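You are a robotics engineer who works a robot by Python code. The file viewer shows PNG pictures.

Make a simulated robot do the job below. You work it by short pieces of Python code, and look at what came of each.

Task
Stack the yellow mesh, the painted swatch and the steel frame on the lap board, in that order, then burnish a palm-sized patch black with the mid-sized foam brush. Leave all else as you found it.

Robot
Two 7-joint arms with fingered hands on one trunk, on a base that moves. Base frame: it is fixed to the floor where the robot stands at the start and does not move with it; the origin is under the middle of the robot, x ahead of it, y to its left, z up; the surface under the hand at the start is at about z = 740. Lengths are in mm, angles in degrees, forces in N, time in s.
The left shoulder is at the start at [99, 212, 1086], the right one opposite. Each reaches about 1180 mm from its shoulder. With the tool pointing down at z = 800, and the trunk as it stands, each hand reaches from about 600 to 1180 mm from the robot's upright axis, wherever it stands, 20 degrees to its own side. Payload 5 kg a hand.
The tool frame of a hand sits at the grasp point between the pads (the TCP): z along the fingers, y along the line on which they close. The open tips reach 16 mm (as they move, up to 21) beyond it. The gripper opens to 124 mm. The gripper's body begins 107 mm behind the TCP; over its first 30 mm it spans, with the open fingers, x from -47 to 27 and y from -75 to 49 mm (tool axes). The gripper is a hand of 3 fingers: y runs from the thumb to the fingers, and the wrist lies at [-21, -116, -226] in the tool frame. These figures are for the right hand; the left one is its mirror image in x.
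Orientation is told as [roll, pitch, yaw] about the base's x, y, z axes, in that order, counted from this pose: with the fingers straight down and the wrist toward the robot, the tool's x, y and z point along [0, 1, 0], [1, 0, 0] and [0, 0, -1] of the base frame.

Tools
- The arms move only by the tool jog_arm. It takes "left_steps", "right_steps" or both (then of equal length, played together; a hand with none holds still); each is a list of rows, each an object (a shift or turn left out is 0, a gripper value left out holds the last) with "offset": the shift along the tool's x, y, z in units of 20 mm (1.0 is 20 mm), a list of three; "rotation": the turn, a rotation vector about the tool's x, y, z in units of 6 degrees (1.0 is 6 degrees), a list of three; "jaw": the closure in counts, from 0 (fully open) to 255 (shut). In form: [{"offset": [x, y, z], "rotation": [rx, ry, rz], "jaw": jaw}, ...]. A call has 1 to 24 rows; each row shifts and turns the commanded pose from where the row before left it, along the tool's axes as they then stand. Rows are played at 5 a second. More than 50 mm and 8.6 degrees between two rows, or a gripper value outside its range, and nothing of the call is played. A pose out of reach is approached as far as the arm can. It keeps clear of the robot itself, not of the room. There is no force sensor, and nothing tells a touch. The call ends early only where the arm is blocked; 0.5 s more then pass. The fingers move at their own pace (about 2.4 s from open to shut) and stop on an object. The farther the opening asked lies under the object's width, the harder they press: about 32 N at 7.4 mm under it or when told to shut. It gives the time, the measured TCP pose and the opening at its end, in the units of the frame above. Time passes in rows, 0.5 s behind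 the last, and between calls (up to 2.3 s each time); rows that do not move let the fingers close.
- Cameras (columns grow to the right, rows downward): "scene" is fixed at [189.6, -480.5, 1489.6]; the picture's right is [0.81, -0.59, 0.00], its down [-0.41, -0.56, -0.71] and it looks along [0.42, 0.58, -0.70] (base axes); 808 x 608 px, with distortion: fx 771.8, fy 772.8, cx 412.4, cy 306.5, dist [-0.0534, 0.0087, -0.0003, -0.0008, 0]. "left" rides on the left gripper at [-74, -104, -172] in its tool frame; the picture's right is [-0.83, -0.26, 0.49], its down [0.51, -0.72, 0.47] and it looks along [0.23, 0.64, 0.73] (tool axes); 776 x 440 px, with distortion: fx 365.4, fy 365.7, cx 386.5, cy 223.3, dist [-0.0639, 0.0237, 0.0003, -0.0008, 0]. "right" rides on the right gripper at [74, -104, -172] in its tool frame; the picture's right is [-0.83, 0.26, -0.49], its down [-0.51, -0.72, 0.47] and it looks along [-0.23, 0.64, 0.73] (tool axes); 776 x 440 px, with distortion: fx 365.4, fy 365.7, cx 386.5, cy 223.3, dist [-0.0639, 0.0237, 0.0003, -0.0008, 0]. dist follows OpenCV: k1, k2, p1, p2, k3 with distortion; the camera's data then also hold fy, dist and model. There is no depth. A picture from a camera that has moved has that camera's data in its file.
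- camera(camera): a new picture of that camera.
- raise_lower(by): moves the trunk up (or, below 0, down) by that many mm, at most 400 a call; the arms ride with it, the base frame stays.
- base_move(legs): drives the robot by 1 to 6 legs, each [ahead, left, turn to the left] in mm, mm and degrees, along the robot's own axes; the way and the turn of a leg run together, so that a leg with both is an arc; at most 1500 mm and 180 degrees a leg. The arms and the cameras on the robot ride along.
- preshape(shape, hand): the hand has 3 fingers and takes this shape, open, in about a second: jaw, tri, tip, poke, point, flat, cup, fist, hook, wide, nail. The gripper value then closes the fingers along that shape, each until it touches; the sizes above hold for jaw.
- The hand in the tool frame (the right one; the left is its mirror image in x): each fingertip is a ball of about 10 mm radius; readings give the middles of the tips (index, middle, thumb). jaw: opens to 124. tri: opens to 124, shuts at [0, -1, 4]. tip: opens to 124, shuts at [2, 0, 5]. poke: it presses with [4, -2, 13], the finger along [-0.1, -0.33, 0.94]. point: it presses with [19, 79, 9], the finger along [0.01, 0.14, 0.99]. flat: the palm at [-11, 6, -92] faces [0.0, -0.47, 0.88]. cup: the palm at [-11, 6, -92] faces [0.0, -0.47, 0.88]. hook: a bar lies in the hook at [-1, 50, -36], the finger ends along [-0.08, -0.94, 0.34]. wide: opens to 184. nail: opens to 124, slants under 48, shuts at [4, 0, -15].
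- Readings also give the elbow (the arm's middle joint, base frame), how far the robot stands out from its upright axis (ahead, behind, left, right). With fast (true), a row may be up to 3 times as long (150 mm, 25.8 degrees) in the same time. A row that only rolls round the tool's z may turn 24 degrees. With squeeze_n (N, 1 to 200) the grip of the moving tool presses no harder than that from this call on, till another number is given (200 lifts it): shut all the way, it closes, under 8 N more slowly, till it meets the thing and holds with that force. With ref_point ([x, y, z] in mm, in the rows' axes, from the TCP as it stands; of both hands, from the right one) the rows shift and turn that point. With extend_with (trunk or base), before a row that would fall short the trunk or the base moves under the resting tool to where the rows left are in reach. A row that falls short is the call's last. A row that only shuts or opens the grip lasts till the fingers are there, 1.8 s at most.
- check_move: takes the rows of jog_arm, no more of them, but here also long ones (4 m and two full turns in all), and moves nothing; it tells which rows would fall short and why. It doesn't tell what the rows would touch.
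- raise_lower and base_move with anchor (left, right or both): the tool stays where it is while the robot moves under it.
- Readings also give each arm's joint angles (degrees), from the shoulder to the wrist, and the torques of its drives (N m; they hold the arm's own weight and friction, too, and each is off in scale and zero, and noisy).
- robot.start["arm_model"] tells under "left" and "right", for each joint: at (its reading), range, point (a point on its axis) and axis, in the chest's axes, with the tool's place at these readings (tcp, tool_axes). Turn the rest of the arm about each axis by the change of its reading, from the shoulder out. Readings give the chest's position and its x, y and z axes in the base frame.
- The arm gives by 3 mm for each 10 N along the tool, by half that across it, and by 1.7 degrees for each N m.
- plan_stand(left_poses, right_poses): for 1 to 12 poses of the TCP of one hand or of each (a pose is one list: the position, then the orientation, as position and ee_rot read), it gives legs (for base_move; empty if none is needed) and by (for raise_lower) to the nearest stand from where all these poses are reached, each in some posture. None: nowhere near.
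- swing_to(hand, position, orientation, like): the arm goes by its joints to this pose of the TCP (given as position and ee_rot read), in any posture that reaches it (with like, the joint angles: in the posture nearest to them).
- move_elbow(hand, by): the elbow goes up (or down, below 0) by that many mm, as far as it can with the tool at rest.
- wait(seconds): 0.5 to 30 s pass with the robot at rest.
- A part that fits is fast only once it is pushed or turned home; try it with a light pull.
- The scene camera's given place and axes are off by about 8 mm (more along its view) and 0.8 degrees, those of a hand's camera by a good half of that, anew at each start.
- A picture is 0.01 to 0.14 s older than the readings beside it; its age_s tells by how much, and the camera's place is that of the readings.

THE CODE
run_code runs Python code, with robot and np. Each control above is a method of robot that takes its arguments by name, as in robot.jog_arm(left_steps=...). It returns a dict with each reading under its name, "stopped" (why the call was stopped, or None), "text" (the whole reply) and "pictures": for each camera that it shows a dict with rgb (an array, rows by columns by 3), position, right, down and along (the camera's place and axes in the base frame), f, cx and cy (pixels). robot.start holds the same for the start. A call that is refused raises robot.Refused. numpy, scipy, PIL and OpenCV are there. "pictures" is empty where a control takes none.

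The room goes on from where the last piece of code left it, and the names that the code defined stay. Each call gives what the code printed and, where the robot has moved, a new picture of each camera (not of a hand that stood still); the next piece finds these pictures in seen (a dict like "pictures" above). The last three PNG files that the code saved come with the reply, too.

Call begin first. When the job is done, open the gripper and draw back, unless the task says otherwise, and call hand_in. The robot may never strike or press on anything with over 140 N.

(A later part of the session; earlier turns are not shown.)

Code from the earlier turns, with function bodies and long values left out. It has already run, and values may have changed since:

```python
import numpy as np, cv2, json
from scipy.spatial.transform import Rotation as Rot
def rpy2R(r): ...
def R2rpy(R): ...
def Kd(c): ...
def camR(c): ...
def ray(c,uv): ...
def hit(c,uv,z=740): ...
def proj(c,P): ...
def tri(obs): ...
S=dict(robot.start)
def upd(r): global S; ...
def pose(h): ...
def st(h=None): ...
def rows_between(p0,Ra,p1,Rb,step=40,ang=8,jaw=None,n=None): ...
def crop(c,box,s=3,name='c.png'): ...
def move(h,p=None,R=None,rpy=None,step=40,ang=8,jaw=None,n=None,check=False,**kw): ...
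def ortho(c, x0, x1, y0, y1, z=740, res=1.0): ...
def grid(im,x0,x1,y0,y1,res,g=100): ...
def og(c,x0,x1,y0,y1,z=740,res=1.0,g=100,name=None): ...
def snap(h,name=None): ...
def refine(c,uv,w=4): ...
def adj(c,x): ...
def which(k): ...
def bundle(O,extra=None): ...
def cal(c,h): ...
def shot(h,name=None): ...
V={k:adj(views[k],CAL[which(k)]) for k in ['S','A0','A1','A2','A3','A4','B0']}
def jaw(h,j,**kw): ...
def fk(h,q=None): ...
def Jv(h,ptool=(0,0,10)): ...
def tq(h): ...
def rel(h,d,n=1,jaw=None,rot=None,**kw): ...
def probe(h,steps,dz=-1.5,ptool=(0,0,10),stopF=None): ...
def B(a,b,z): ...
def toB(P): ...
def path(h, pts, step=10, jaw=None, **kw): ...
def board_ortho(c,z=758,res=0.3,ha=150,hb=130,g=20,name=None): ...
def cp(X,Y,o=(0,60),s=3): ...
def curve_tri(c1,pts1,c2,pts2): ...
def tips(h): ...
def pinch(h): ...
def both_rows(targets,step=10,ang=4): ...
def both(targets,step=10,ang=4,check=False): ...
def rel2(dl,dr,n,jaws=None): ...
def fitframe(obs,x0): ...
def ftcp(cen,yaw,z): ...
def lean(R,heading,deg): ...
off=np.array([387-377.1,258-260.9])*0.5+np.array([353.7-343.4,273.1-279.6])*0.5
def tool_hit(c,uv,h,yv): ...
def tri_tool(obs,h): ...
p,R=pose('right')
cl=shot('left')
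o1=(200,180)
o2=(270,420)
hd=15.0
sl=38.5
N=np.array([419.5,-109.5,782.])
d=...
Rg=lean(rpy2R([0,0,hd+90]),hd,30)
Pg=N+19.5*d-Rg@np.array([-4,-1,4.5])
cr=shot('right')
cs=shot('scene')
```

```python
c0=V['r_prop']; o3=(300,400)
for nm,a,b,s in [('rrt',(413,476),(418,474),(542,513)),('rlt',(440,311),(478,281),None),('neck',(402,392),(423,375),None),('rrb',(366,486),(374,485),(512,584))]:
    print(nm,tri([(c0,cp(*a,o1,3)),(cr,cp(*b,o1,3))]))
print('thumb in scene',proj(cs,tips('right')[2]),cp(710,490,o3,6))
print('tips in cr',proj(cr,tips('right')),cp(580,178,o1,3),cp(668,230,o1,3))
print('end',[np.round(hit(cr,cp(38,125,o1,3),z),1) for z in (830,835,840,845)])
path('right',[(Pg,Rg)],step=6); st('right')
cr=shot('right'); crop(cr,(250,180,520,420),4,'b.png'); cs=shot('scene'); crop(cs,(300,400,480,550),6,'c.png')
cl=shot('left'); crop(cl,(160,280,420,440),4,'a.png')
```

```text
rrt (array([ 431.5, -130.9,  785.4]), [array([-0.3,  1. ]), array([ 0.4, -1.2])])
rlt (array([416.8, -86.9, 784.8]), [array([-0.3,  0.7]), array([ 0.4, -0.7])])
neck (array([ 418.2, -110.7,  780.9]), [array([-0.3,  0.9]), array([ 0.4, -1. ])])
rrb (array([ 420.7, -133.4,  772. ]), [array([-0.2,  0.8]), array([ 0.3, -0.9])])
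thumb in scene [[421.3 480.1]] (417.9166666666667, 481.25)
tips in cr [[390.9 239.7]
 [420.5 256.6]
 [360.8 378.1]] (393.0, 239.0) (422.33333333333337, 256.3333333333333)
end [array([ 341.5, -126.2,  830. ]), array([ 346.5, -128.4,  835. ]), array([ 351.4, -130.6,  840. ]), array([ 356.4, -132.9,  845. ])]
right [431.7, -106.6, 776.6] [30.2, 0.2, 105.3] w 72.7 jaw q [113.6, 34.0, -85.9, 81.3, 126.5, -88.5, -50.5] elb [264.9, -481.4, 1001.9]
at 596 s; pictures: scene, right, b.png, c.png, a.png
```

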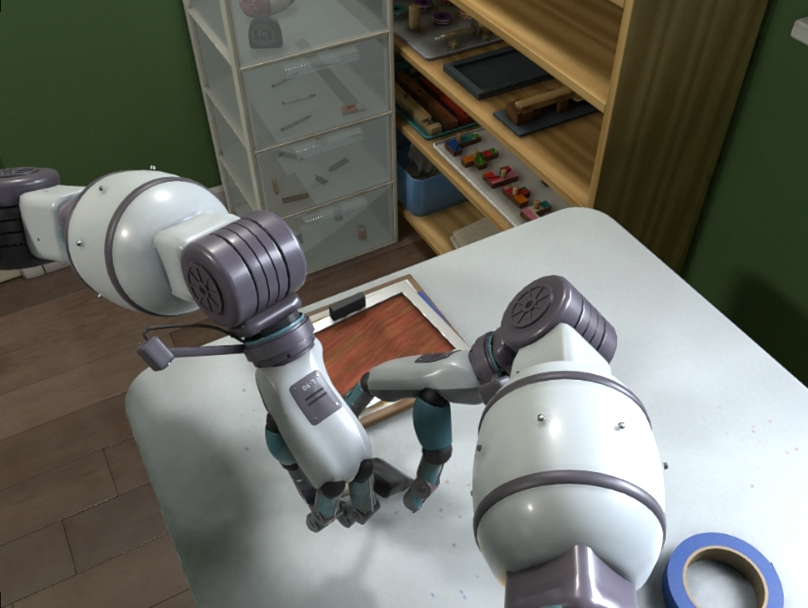

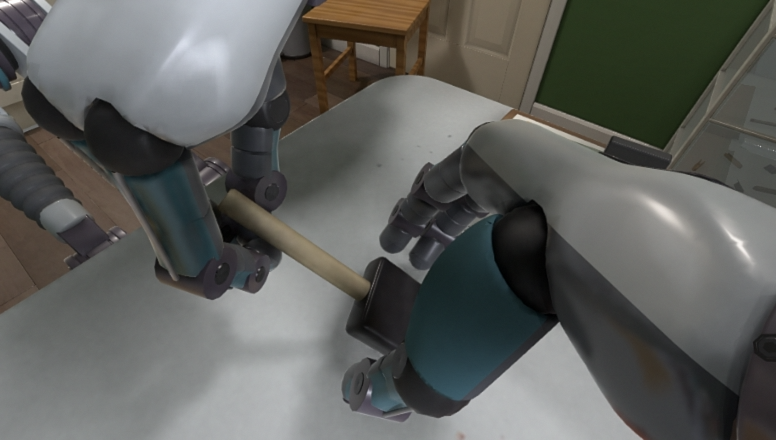

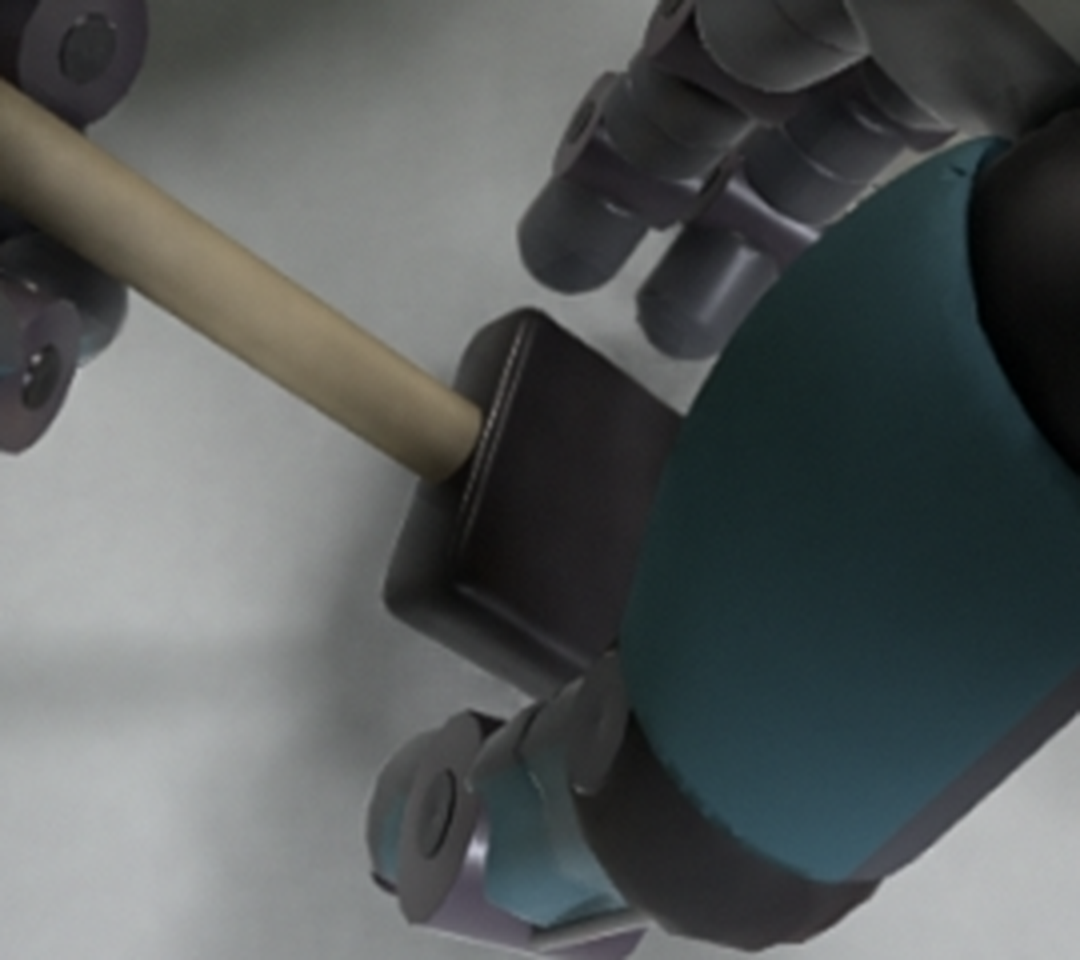

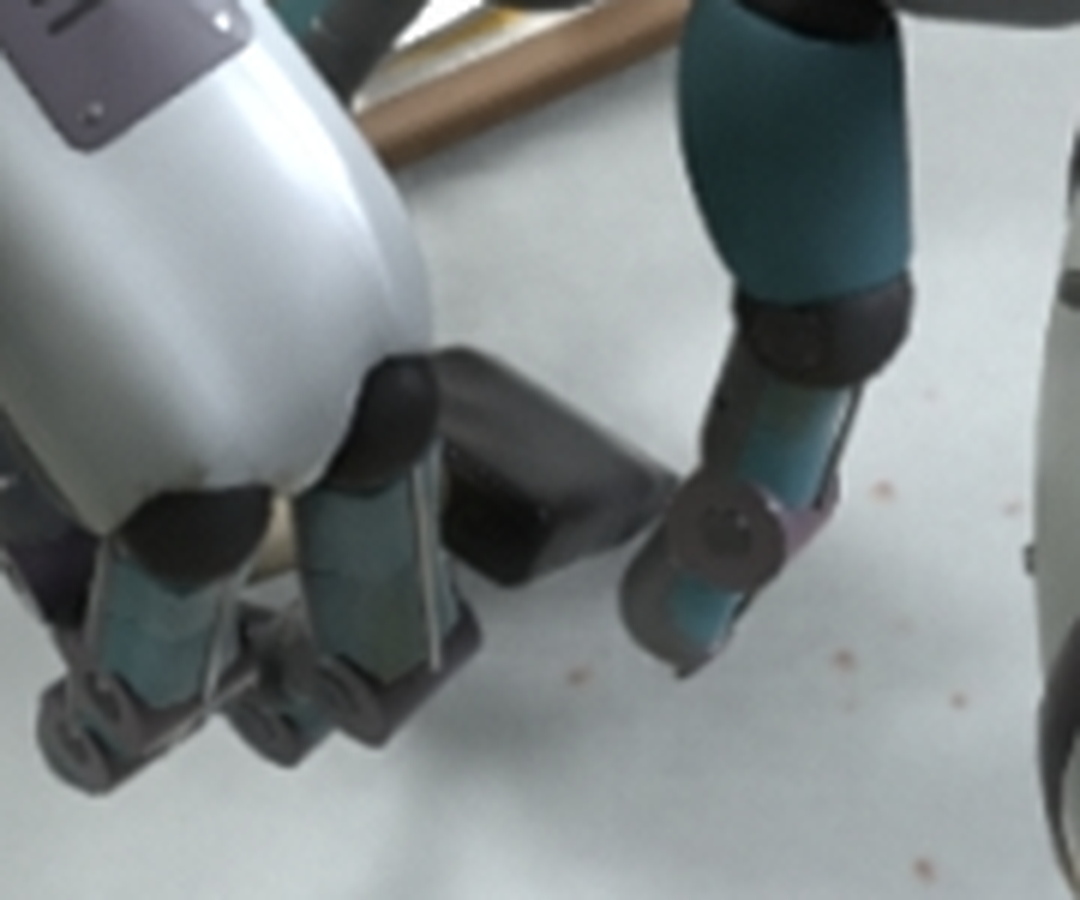

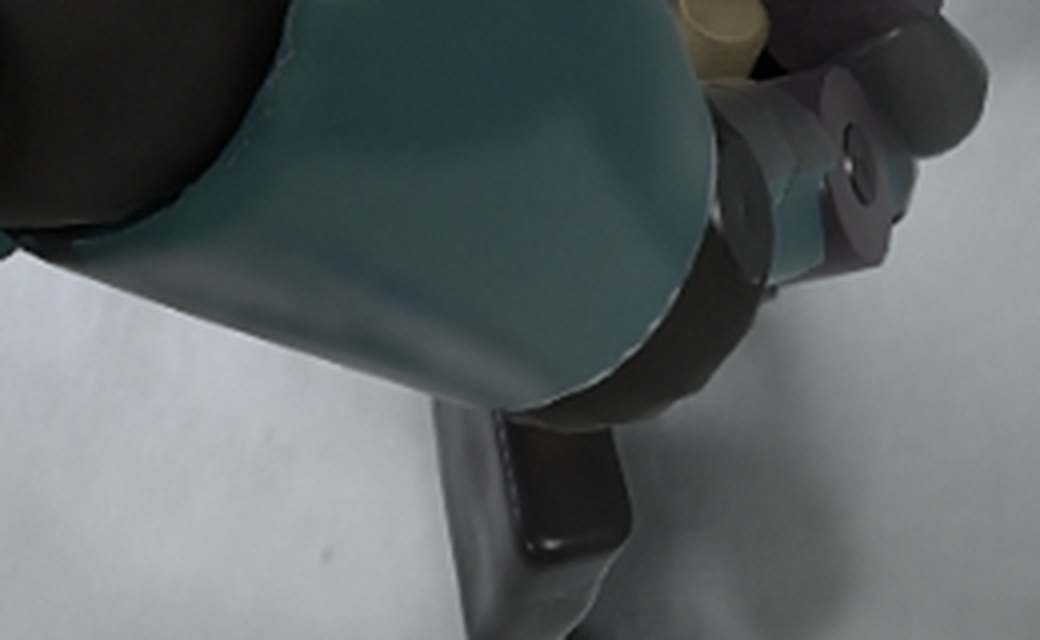

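```python
hd=17.0; sl=39
N=np.array([418.8,-110.8,780.]); c_,s_=np.cos(np.radians(hd)),np.sin(np.radians(hd))
d=np.array([c_*np.cos(np.radians(sl)),s_*np.cos(np.radians(sl)),-np.sin(np.radians(sl))]); w=np.array([-s_,c_,0]); nn=np.cross(d,w)
Rg=lean(rpy2R([0,0,hd+90]),hd,32)
Pg=N+20*d-Rg@np.array([-4,-1,4.8])-0.5*nn
move('right',Pg,R=Rg,step=3,ang=2); st('right')
print([( (t-N)@d,(t-N)@w,(t-N)@nn) for t in tips('right')])
jaw('right',135); print(S['right_width'],S['right_fingertips'])
jaw('right',255,squeeze_n=10); upd(robot.wait(seconds=0.5)); print(S['right_width'],S['right_fingertips'])
print([np.round(((t-N)@d,(t-N)@w,(t-N)@nn),1) for t in tips('right')])
cr=shot('right'); crop(cr,(250,180,520,420),4,'b.png'); cs=shot('scene'); crop(cs,(300,400,480,550),6,'c.png')
cl=shot('left'); crop(cl,(160,280,420,440),4,'a.png')
```

```text
right [434.1, -105.2, 772.1] [32.1, -0.2, 106.6] w 72.7 jaw q [113.8, 32.6, -87.1, 79.0, 127.9, -90.3, -51.7] elb [268.2, -467.7, 1002.5]
[(np.float64(10.0335082080823), np.float64(45.84874875416184), np.float64(-1.654197681003334)), (np.float64(34.680629229543484), np.float64(46.649389095642945), np.float64(1.132987349998311)), (np.float64(18.35282622880931), np.float64(-46.09083865254275), np.float64(-0.25733864913043997))]
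59.6 [[8.1, 38.7, 4.9], [-15.6, 39.3, 4.6], [0.9, -40.9, 4.3]]
44.4 [[9.1, 30.6, 6.2], [-16.1, 30.1, 5.5], [-0.1, -35.5, 3.5]]
[array([ 9.5, 32. , -2.5]), array([34.5, 31.4,  1.3]), array([ 18. , -34.2,   0.8])]
at 599 s; pictures: scene, right, b.png, c.png, a.png
```

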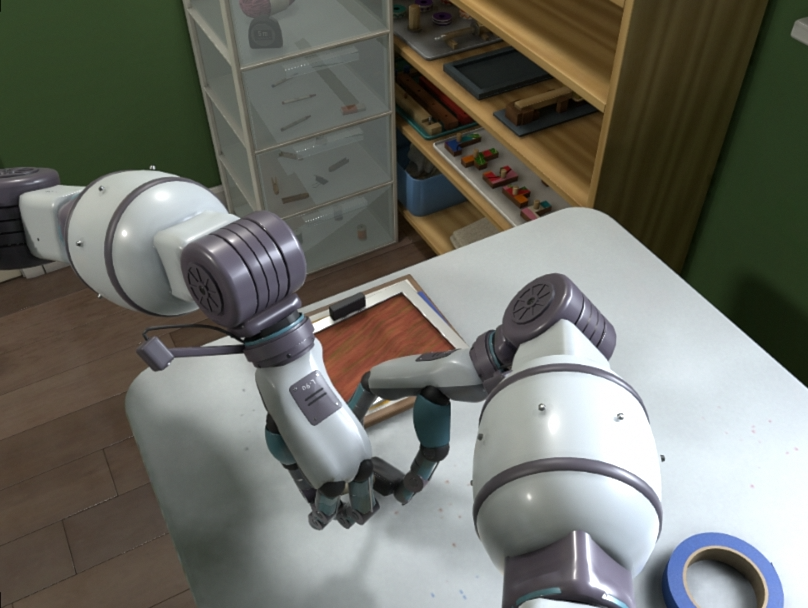

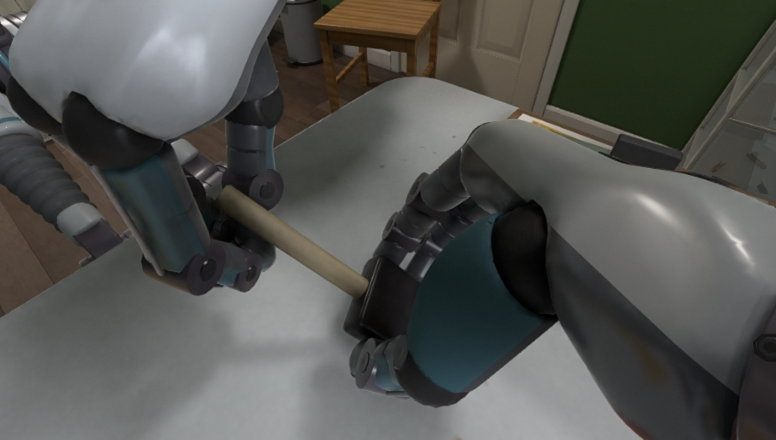

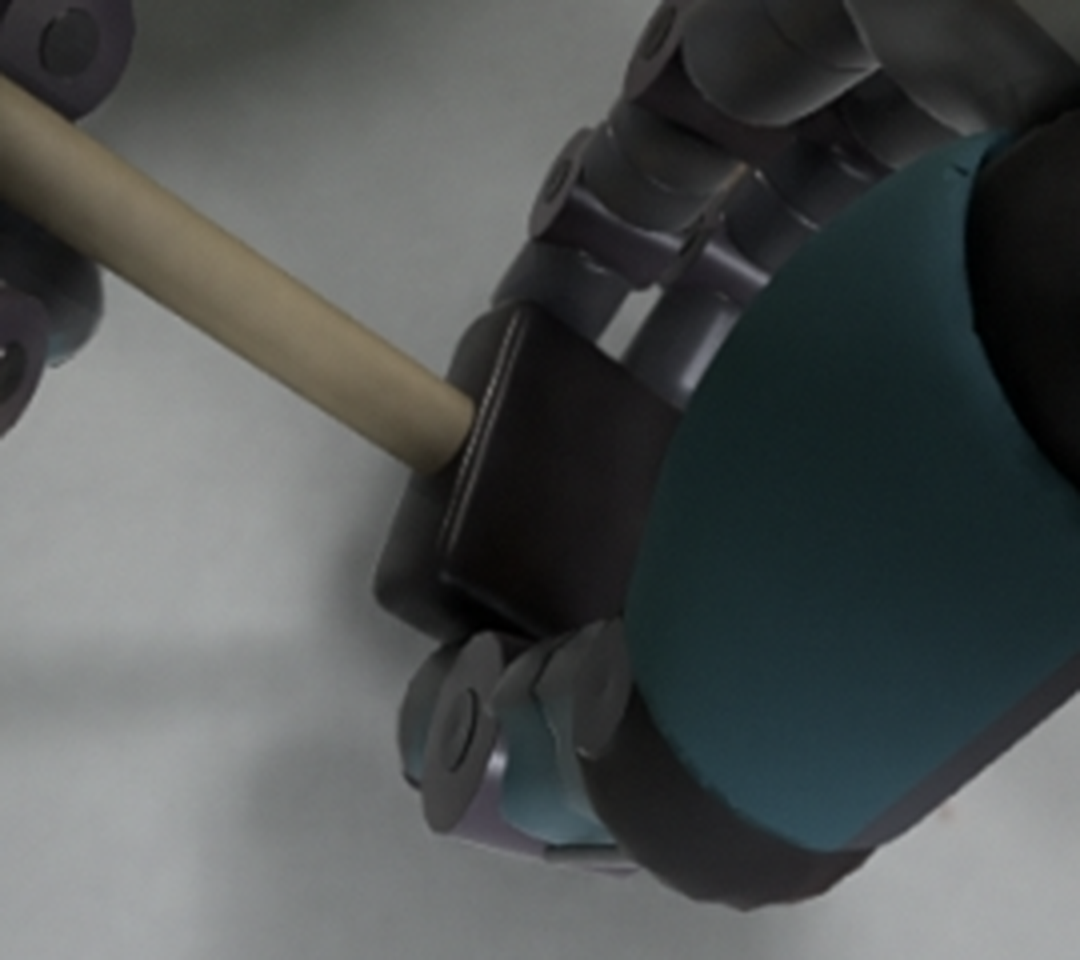

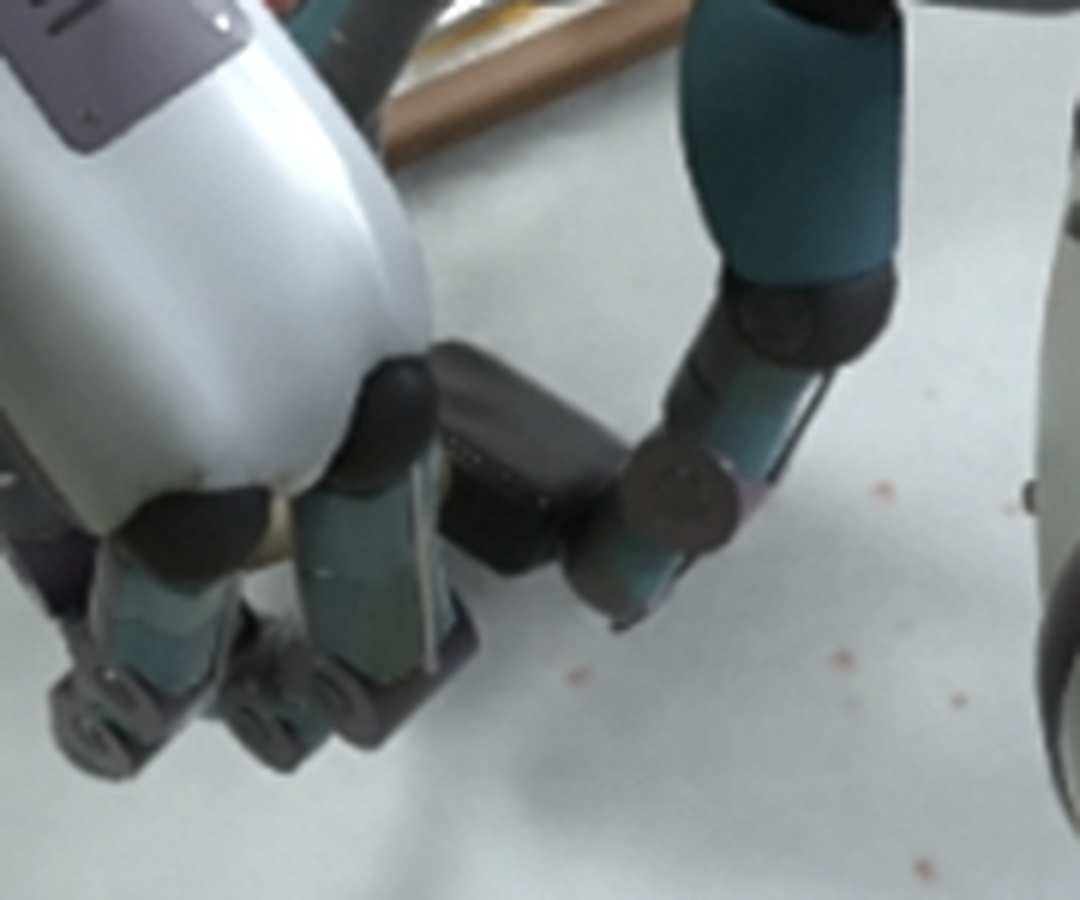

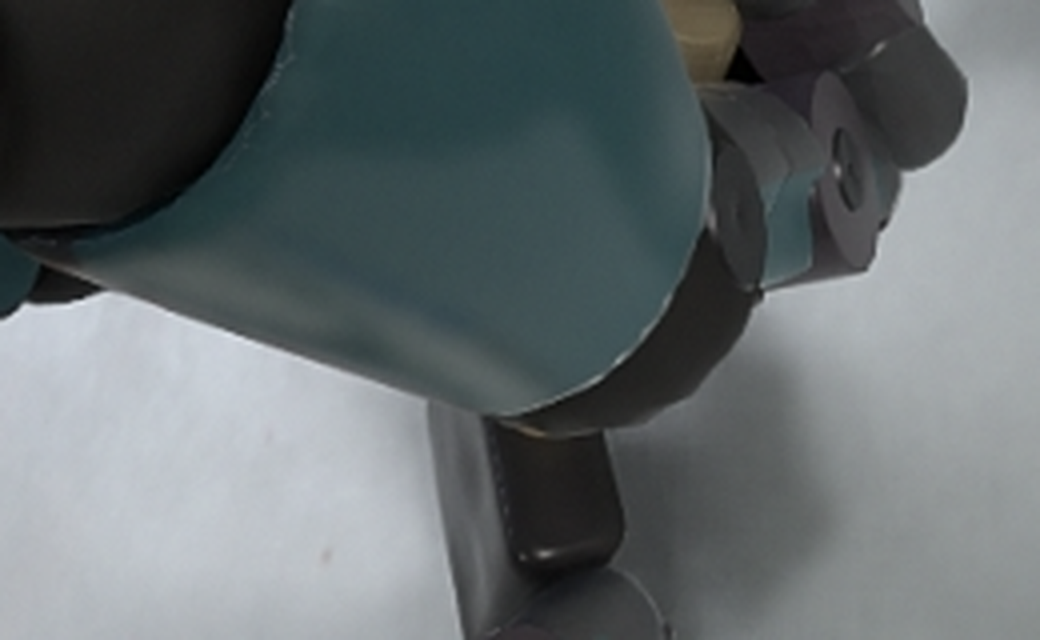

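```python
jaw('left',150); print(S['left_width'])
rel('left',[-45,-5,50],5)
jaw('right',255,squeeze_n=22); print(S['right_width'],S['right_fingertips'])
rel('right',[0,0,25],3)
path('left',[([290,-20,930],None),([380,250,930],rpy2R([0,-15,-65]))],step=35)
st()
cr=shot('right'); crop(cr,(200,140,520,420),3,'b.png'); cs=shot('scene'); crop(cs,(300,400,480,550),6,'c.png')
```

```text
50.2
43.8 [[8.0, 29.3, 4.8], [-15.5, 31.2, 4.3], [0.2, -33.9, 4.0]]
left [379.5, 251.2, 930.9] [0.0, -15.1, -64.9] w 50.4 jaw q [80.0, 79.0, -34.6, 120.5, 113.6, -56.5, -32.4] elb [-35.5, 649.3, 1025.8]
right [433.1, -103.5, 796.6] [32.1, -0.3, 106.5] w 43.0 jaw q [115.7, 33.1, -86.7, 80.3, 129.1, -91.0, -50.1] elb [268.3, -473.3, 1014.5]
at 607 s; pictures: scene, right, left, b.png, c.png
```

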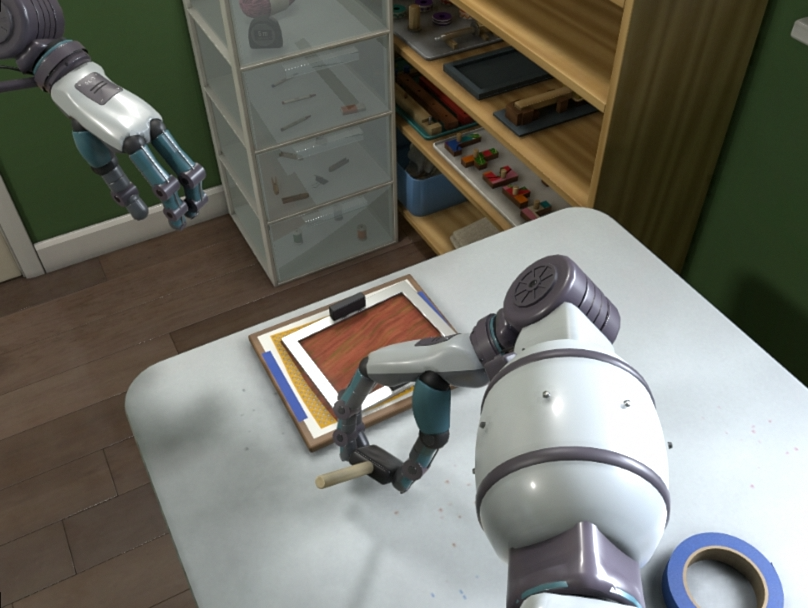

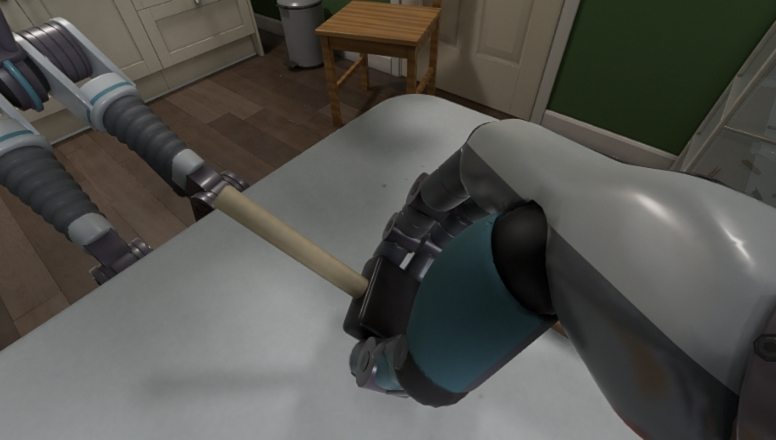

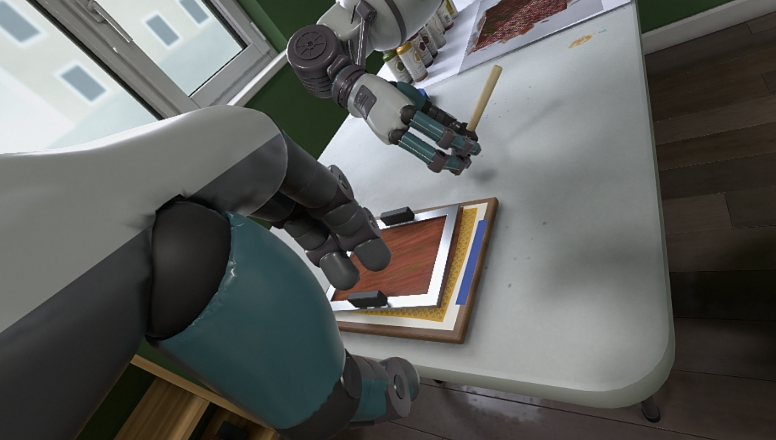

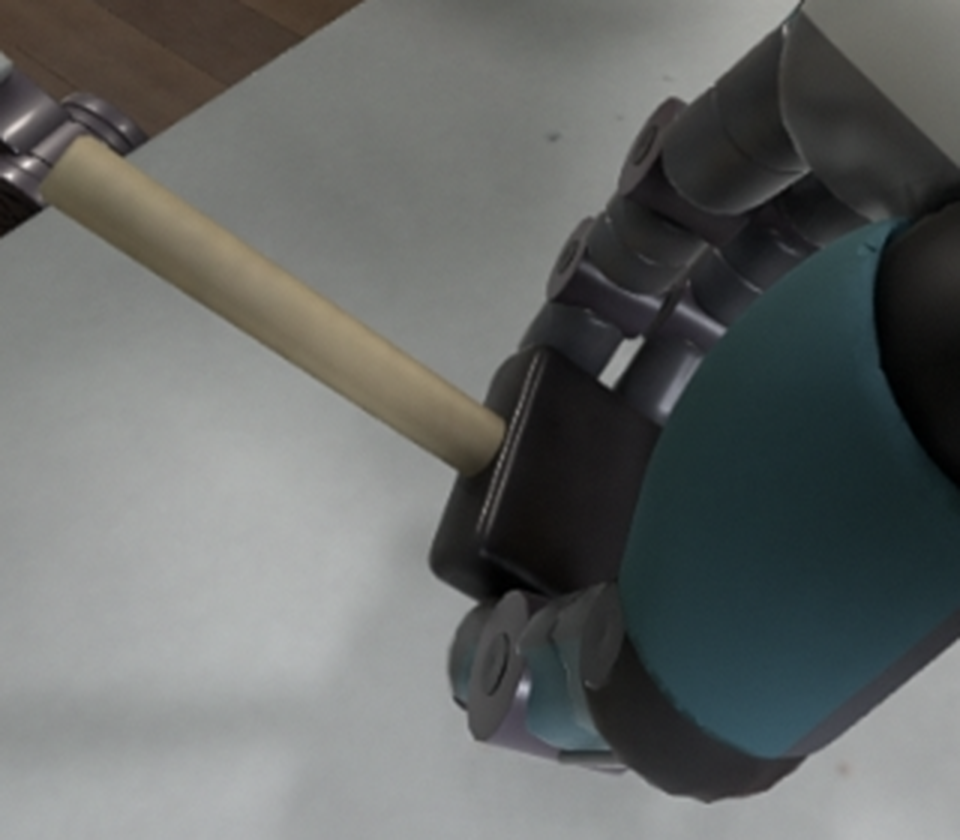

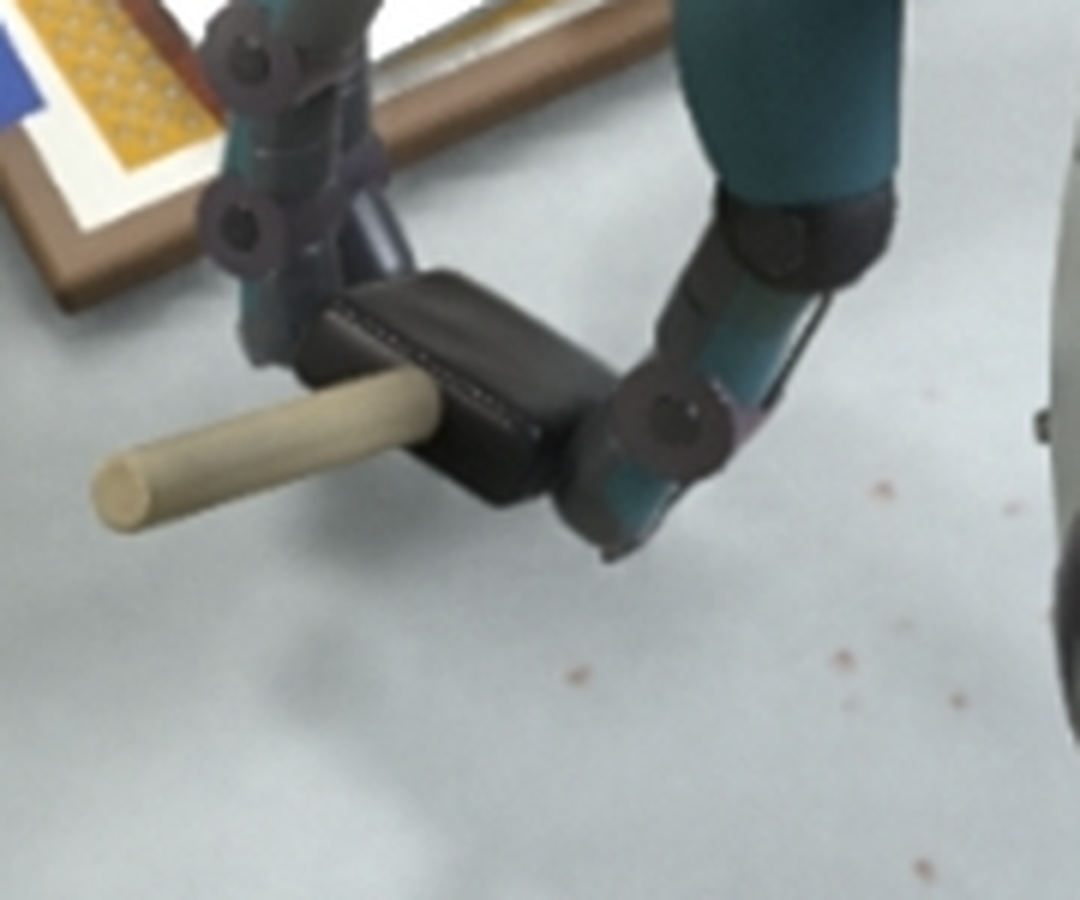

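```python
P0=np.array([434.1,-105.2,772.1]); R0g=rpy2R([32.1,-0.2,106.6])
TIP=R0g.T@(N+61.5*d+np.array([0,0,0.8])-P0); DT=R0g.T@d; NT=R0g.T@(N-P0)
print(TIP,DT,NT)
def bpose(a,b,z,slope=55,hd=-3.0,roll=0):
    R=lean(rpy2R([0,0,hd+90]),hd,slope-7)
    if roll: R=Rot.from_rotvec(np.radians(roll)*np.array([np.cos(np.radians(hd)),np.sin(np.radians(hd)),0])).as_matrix()@R
    return np.array(B(a,b,z))-R@TIP,R
for sl_ in (50,60):
  for a,b in [(60,15),(-30,15),(60,-27),(-30,-27)]:
    p,R=bpose(a,b,760,sl_); print(sl_,a,b,p,move('right',p,R=R,check=True)[:260].replace('\n',' '))
```

```text
[-42.7  -0.8   8.7] [-1.   0.   0.1] [18.  -1.   1.9]
50 60 15 [564.   73.4 795.4] every row is in reach right fingertips at the last pose, as now bent (base frame): [[556.0, 104.0, 798.0], [573.0, 104.0, 783.0], [559.0, 39.0, 794.0]]
50 -30 15 [474.8  85.2 795.4] every row is in reach right fingertips at the last pose, as now bent (base frame): [[466.0, 115.0, 798.0], [483.0, 115.0, 782.0], [470.0, 51.0, 794.0]]
50 60 -27 [558.6  31.8 795.4] every row is in reach right fingertips at the last pose, as now bent (base frame): [[550.0, 62.0, 798.0], [567.0, 62.0, 783.0], [554.0, -2.0, 794.0]]
50 -30 -27 [469.3  43.5 795.4] every row is in reach right fingertips at the last pose, as now bent (base frame): [[461.0, 73.0, 798.0], [478.0, 73.0, 783.0], [465.0, 9.0, 794.0]]
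60 60 15 [570.6  73.1 799.3] right hand would fall short: row 6 (row 6: the arm is stretched; short by 15.0 mm and 2.0 degrees; the last pose is in reach with the trunk moved by -50.0 mm; with extend_with the robot looks for a place from which the rows are in reach) right fingertips at th
60 -30 15 [481.3  84.8 799.3] every row is in reach right fingertips at the last pose, as now bent (base frame): [[473.0, 115.0, 804.0], [487.0, 115.0, 785.0], [476.0, 50.0, 798.0]]
60 60 -27 [565.1  31.4 799.3] every row is in reach right fingertips at the last pose, as now bent (base frame): [[557.0, 62.0, 804.0], [571.0, 62.0, 785.0], [560.0, -3.0, 798.0]]
60 -30 -27 [475.9  43.2 799.3] every row is in reach right fingertips at the last pose, as now bent (base frame): [[468.0, 73.0, 804.0], [482.0, 73.0, 785.0], [470.0, 9.0, 798.0]]
at 607 s; pictures: scene
```

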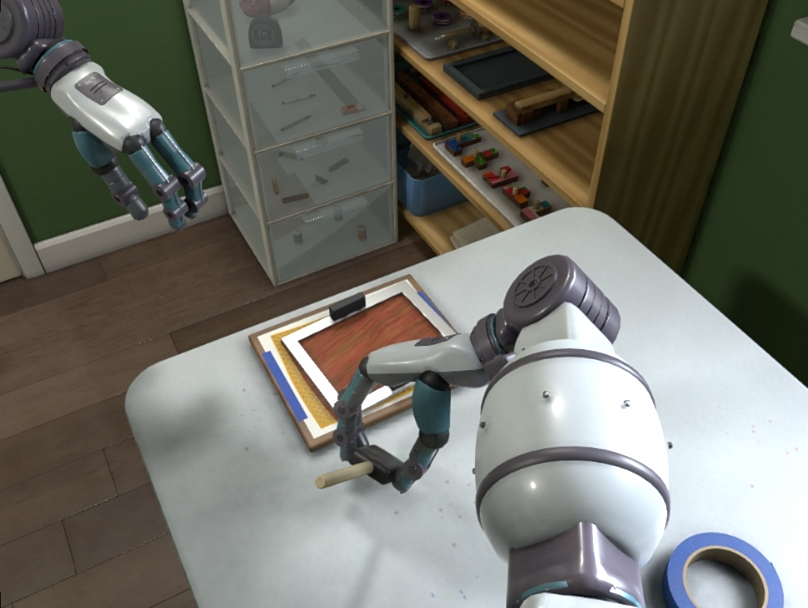

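```python
HD=-93.0
for a,b in [(50,30),(-20,30),(50,-55),(-20,-55)]:
    p,R=bpose(a,b,760,55,HD); print(a,b,p,move('right',p,R=R,check=True)[:330].replace('\n',' '))
print(move('left',[470,330,850],rpy=[0,-25,-70],check=True))
```

```text
50 30 [583.2 109.5 797.5] every row is in reach right fingertips at the last pose, as now bent (base frame): [[613.0, 117.0, 801.0], [613.0, 101.0, 784.0], [549.0, 114.0, 796.0]]
-20 30 [513.8 118.7 797.5] every row is in reach right fingertips at the last pose, as now bent (base frame): [[544.0, 126.0, 801.0], [544.0, 110.0, 784.0], [479.0, 123.0, 795.0]]
50 -55 [572.1  25.3 797.5] every row is in reach right fingertips at the last pose, as now bent (base frame): [[602.0, 33.0, 801.0], [602.0, 17.0, 784.0], [538.0, 30.0, 796.0]]
-20 -55 [502.7  34.4 797.5] every row is in reach right fingertips at the last pose, as now bent (base frame): [[533.0, 42.0, 801.0], [533.0, 26.0, 784.0], [468.0, 39.0, 796.0]]
every row is in reach
left fingertips at the last pose, as now bent (base frame): [[474.0, 295.0, 859.0], [496.0, 302.0, 859.0], [459.0, 359.0, 830.0]]
at 607 s; pictures: scene
```

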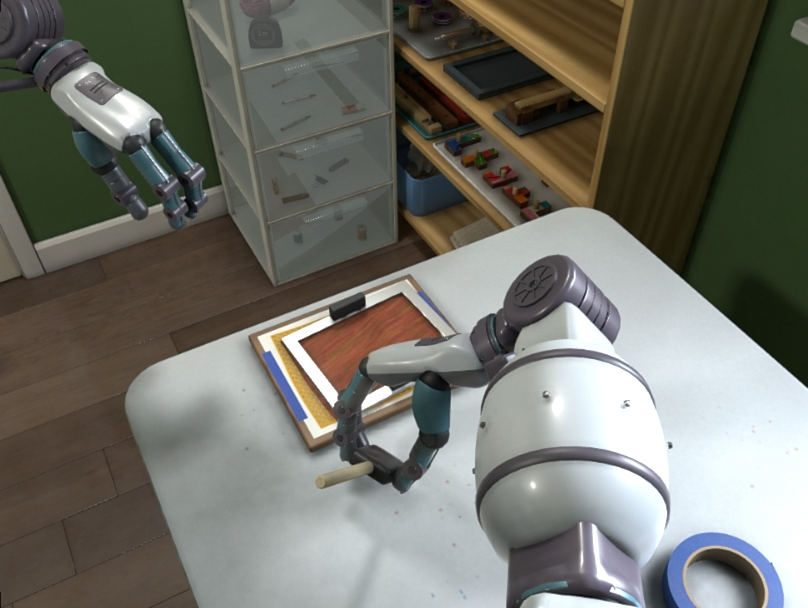

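```python
rel('right',[0,0,75],4)
p,R=bpose(-10,-10,805,55,HD)
path('right',[(np.array([480,-50,880]),R),(p+np.array([0,0,30]),R),(p,R)],step=20); st('right')
move('left',[500,330,860],rpy=[0,-25,-60],step=30); st('left')
cl=shot('left'); crop(cl,(380,40,700,280),3,'a.png'); cr=shot('right'); V['grip0']=cr
```

```text
right [516.5, 80.1, 840.2] [48.1, -0.1, -2.8] w 43.0 jaw q [116.7, 38.7, -93.0, 113.7, 34.6, -41.4, 117.8] elb [246.8, -514.6, 1019.1]
left [501.0, 328.8, 859.4] [-0.2, -25.3, -59.9] w 50.4 jaw q [73.3, 70.7, -33.5, 99.0, 121.9, -52.5, -53.8] elb [-4.6, 630.2, 964.9]
at 616 s; pictures: scene, right, left, a.png
```

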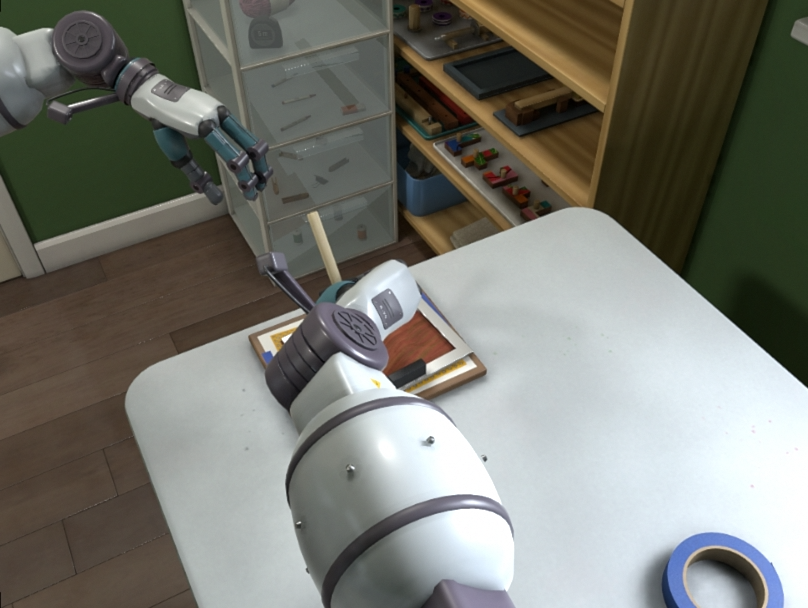

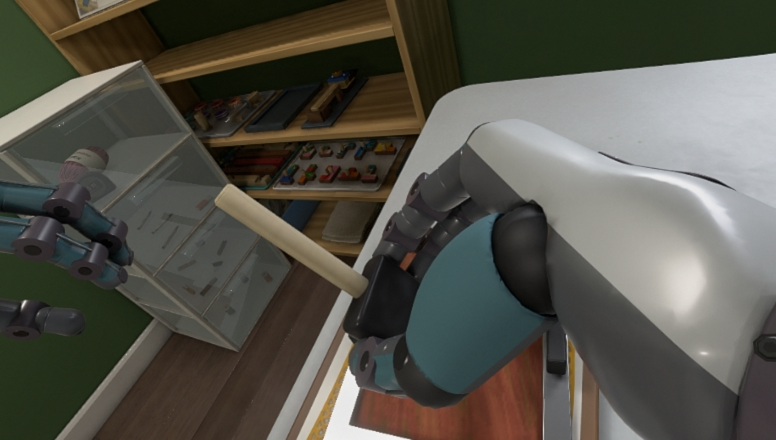

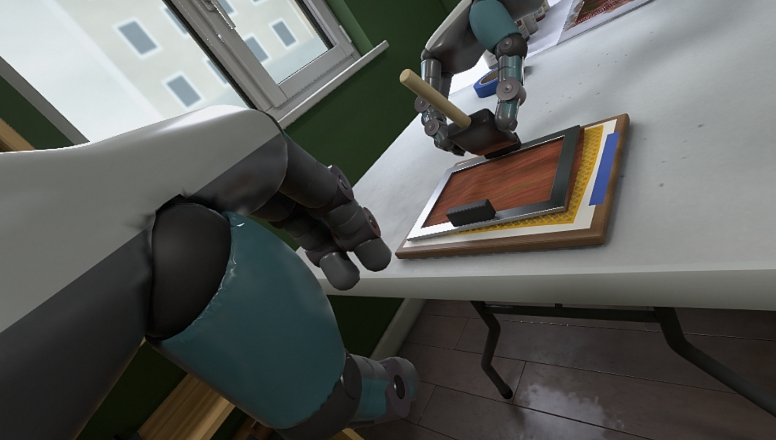

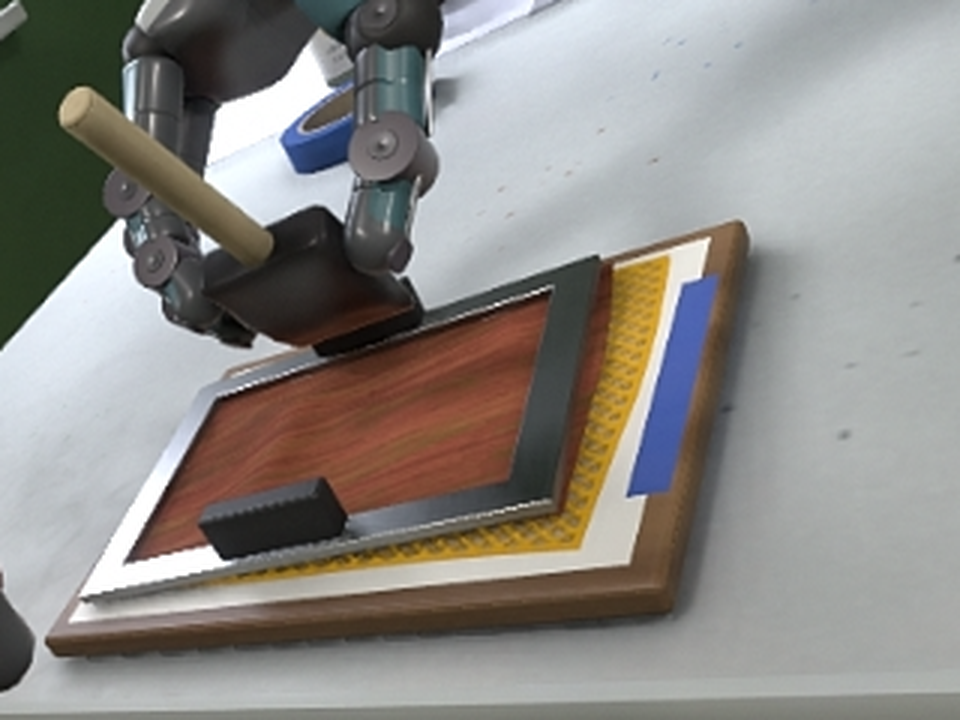

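```python
V['L0']=cl
def tipw():
    p,R=pose('right'); return p+R@TIP
p,R=bpose(-10,-10,770,55,HD)
move('right',p,R=R,step=8); print(tipw(),toB(tipw()))
cl=shot('left'); crop(cl,(400,90,620,250),5,'a.png')
probe('right',12,dz=-1.2,ptool=TIP,stopF=2.2); print(tipw(),toB(tipw()))
cl=shot('left'); crop(cl,(400,90,620,250),5,'b.png')
```

```text
[517.3  55.9 770.9] [ -9.3  -9.7 770.9]
cmd 807.2 [518.7, 77.2, 807.7] [48.1, -0.1, -2.8] Fz -0.7 [-1.65 -0.16  1.18  0.96 -0.16 -0.02  0.17] tipz [5.8, 4.3, 3.3] 42.9
cmd 806.0 [519.5, 77.3, 807.3] [48.1, -0.1, -2.8] Fz -1.0 [-0.2   0.52 -0.22  0.39 -0.26  0.1   0.18] tipz [5.8, 4.3, 3.3] 42.9
cmd 804.8 [517.5, 76.2, 803.4] [48.1, -0.1, -2.8] Fz -0.7 [-0.45  0.18  0.84  0.9  -0.16 -0.12  0.25] tipz [5.8, 4.3, 3.3] 42.9
cmd 803.6 [518.0, 76.8, 803.1] [48.1, -0.1, -2.8] Fz -0.9 [-0.79 -0.73  0.69  0.15 -0.15  0.05  0.18] tipz [5.8, 4.3, 3.3] 42.9
cmd 802.4 [519.3, 77.9, 802.9] [48.1, -0.1, -2.8] Fz -0.3 [-0.67 -0.05  0.7   0.31 -0.2  -0.09  0.03] tipz [5.8, 4.3, 3.3] 42.9
cmd 801.2 [518.6, 77.4, 801.2] [48.1, -0.1, -2.8] Fz -0.5 [-0.64 -0.1  -0.51  0.8  -0.21  0.03  0.13] tipz [5.8, 4.3, 4.1] 43.2
cmd 800.0 [519.6, 77.0, 799.4] [48.1, -0.1, -2.8] Fz 0.2 [-0.93 -0.64 -0.32 -0.62 -0.12 -0.08  0.15] tipz [5.8, 4.3, 4.1] 43.2
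cmd 798.8 [518.0, 77.0, 797.5] [48.1, -0.1, -2.8] Fz -0.1 [-1.08 -0.25  0.12 -0.69 -0.19 -0.09  0.18] tipz [5.8, 4.3, 4.1] 43.2
cmd 797.6 [517.6, 76.9, 798.2] [48.1, -0.1, -2.8] Fz -0.4 [-0.72  0.65 -0.19  0.75 -0.08  0.    0.27] tipz [5.8, 4.3, 4.1] 43.2
cmd 796.4 [518.7, 76.4, 796.4] [48.1, -0.1, -2.8] Fz -0.5 [-1.45 -0.36  0.02  0.29 -0.28  0.    0.15] tipz [5.8, 4.3, 4.1] 43.2
cmd 795.2 [517.5, 77.8, 796.1] [48.1, -0.1, -2.8] Fz 0.7 [-0.49  0.41 -0.63  0.26  0.01 -0.22  0.19] tipz [5.8, 4.2, 4.1] 43.2
cmd 794.0 [518.7, 77.6, 795.0] [48.0, -0.2, -2.8] Fz 1.7 [-1.74  1.28 -0.3   0.85 -0.03 -0.5   0.15] tipz [5.8, 4.2, 4.1] 42.8
[517.   55.6 757.5] [ -9.6 -10.1 757.5]
at 624 s; pictures: scene, right, a.png, b.png
```

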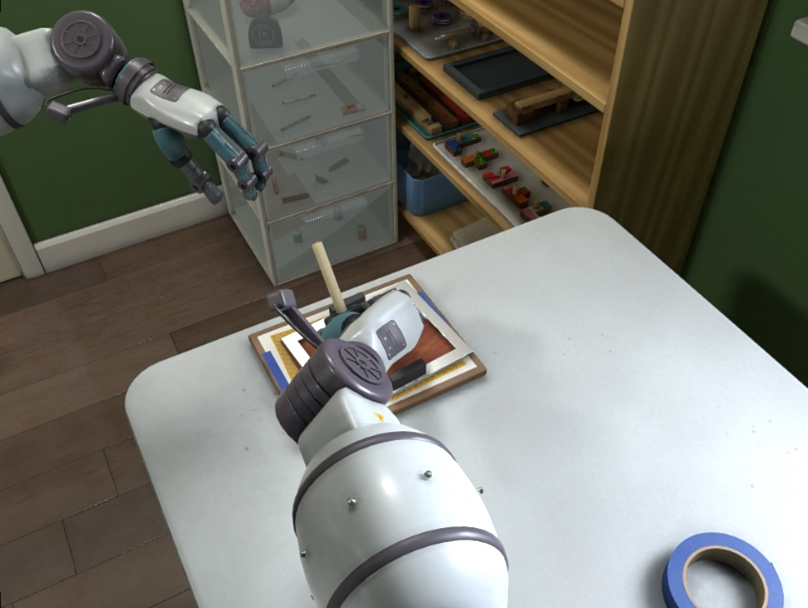

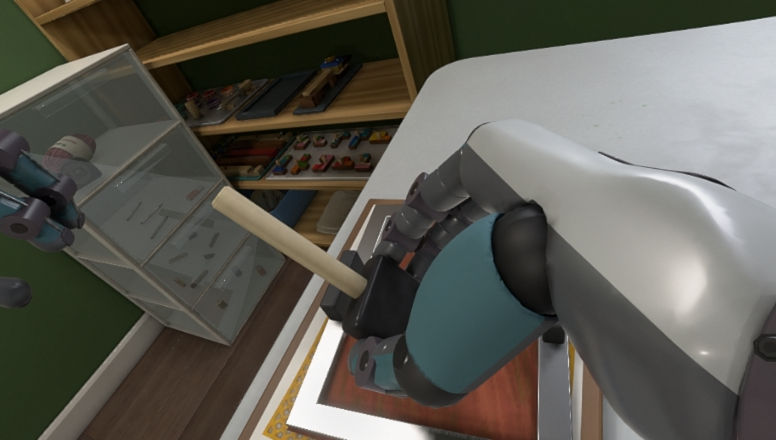

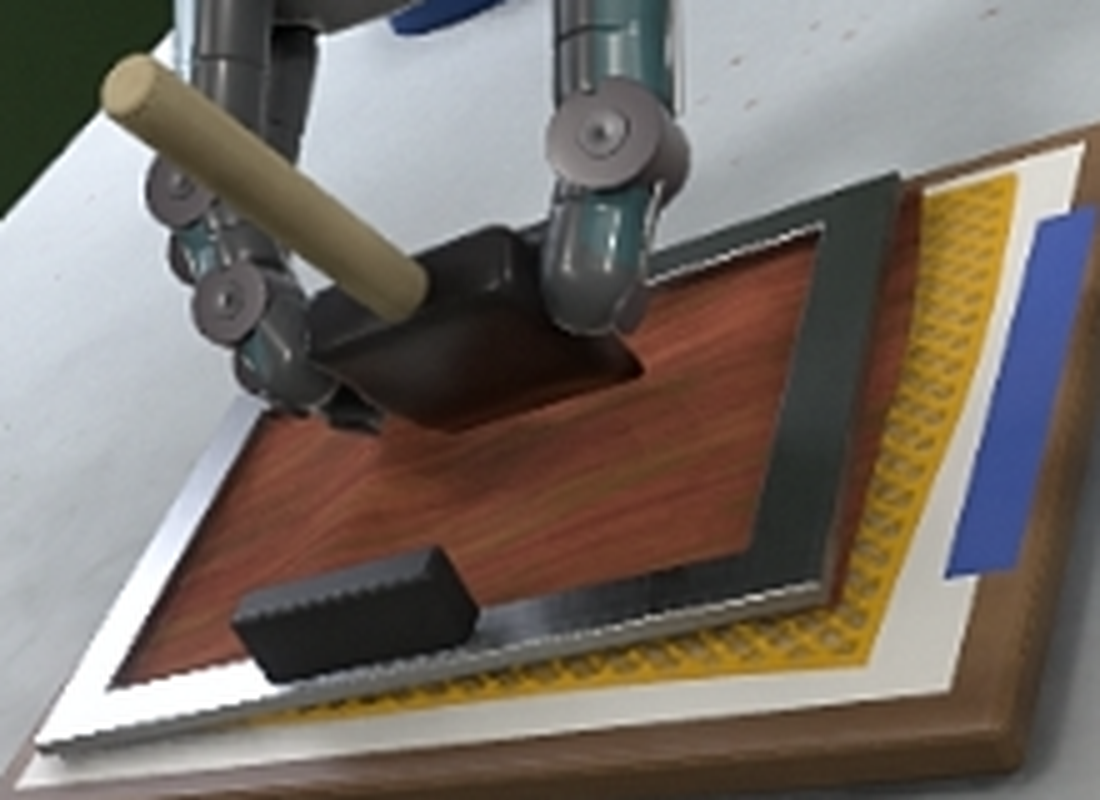

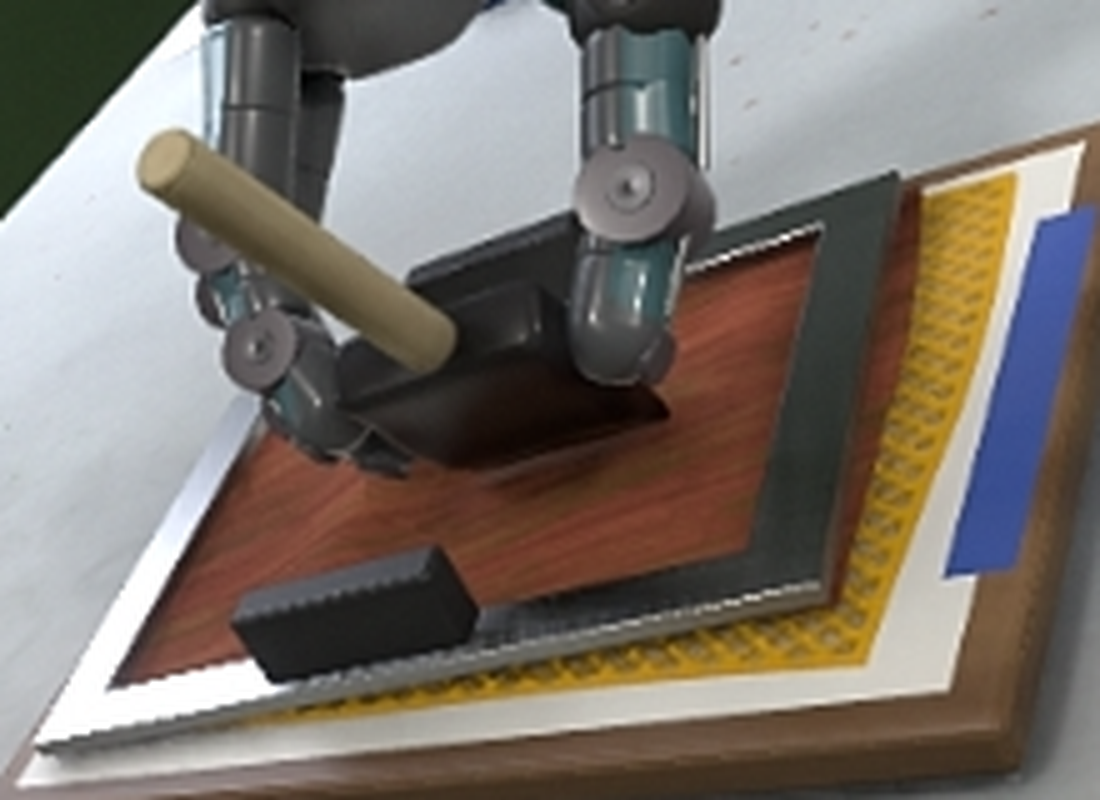

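```python
hv=np.array([np.cos(np.radians(HD)),np.sin(np.radians(HD)),0])
rel('right',-hv*25,6); print(tipw(),toB(tipw()))
cl=shot('left'); crop(cl,(400,90,620,250),5,'a.png')
rel('right',np.array([0,0,20.]),3)
rel('right',hv*60+np.array([0,0,25.]),4)
cl=shot('left'); crop(cl,(400,90,620,250),5,'b.png')
```

```text
[518.7  79.4 756.3] [-11.   13.7 756.3]
at 628 s; pictures: scene, right, a.png, b.png
```

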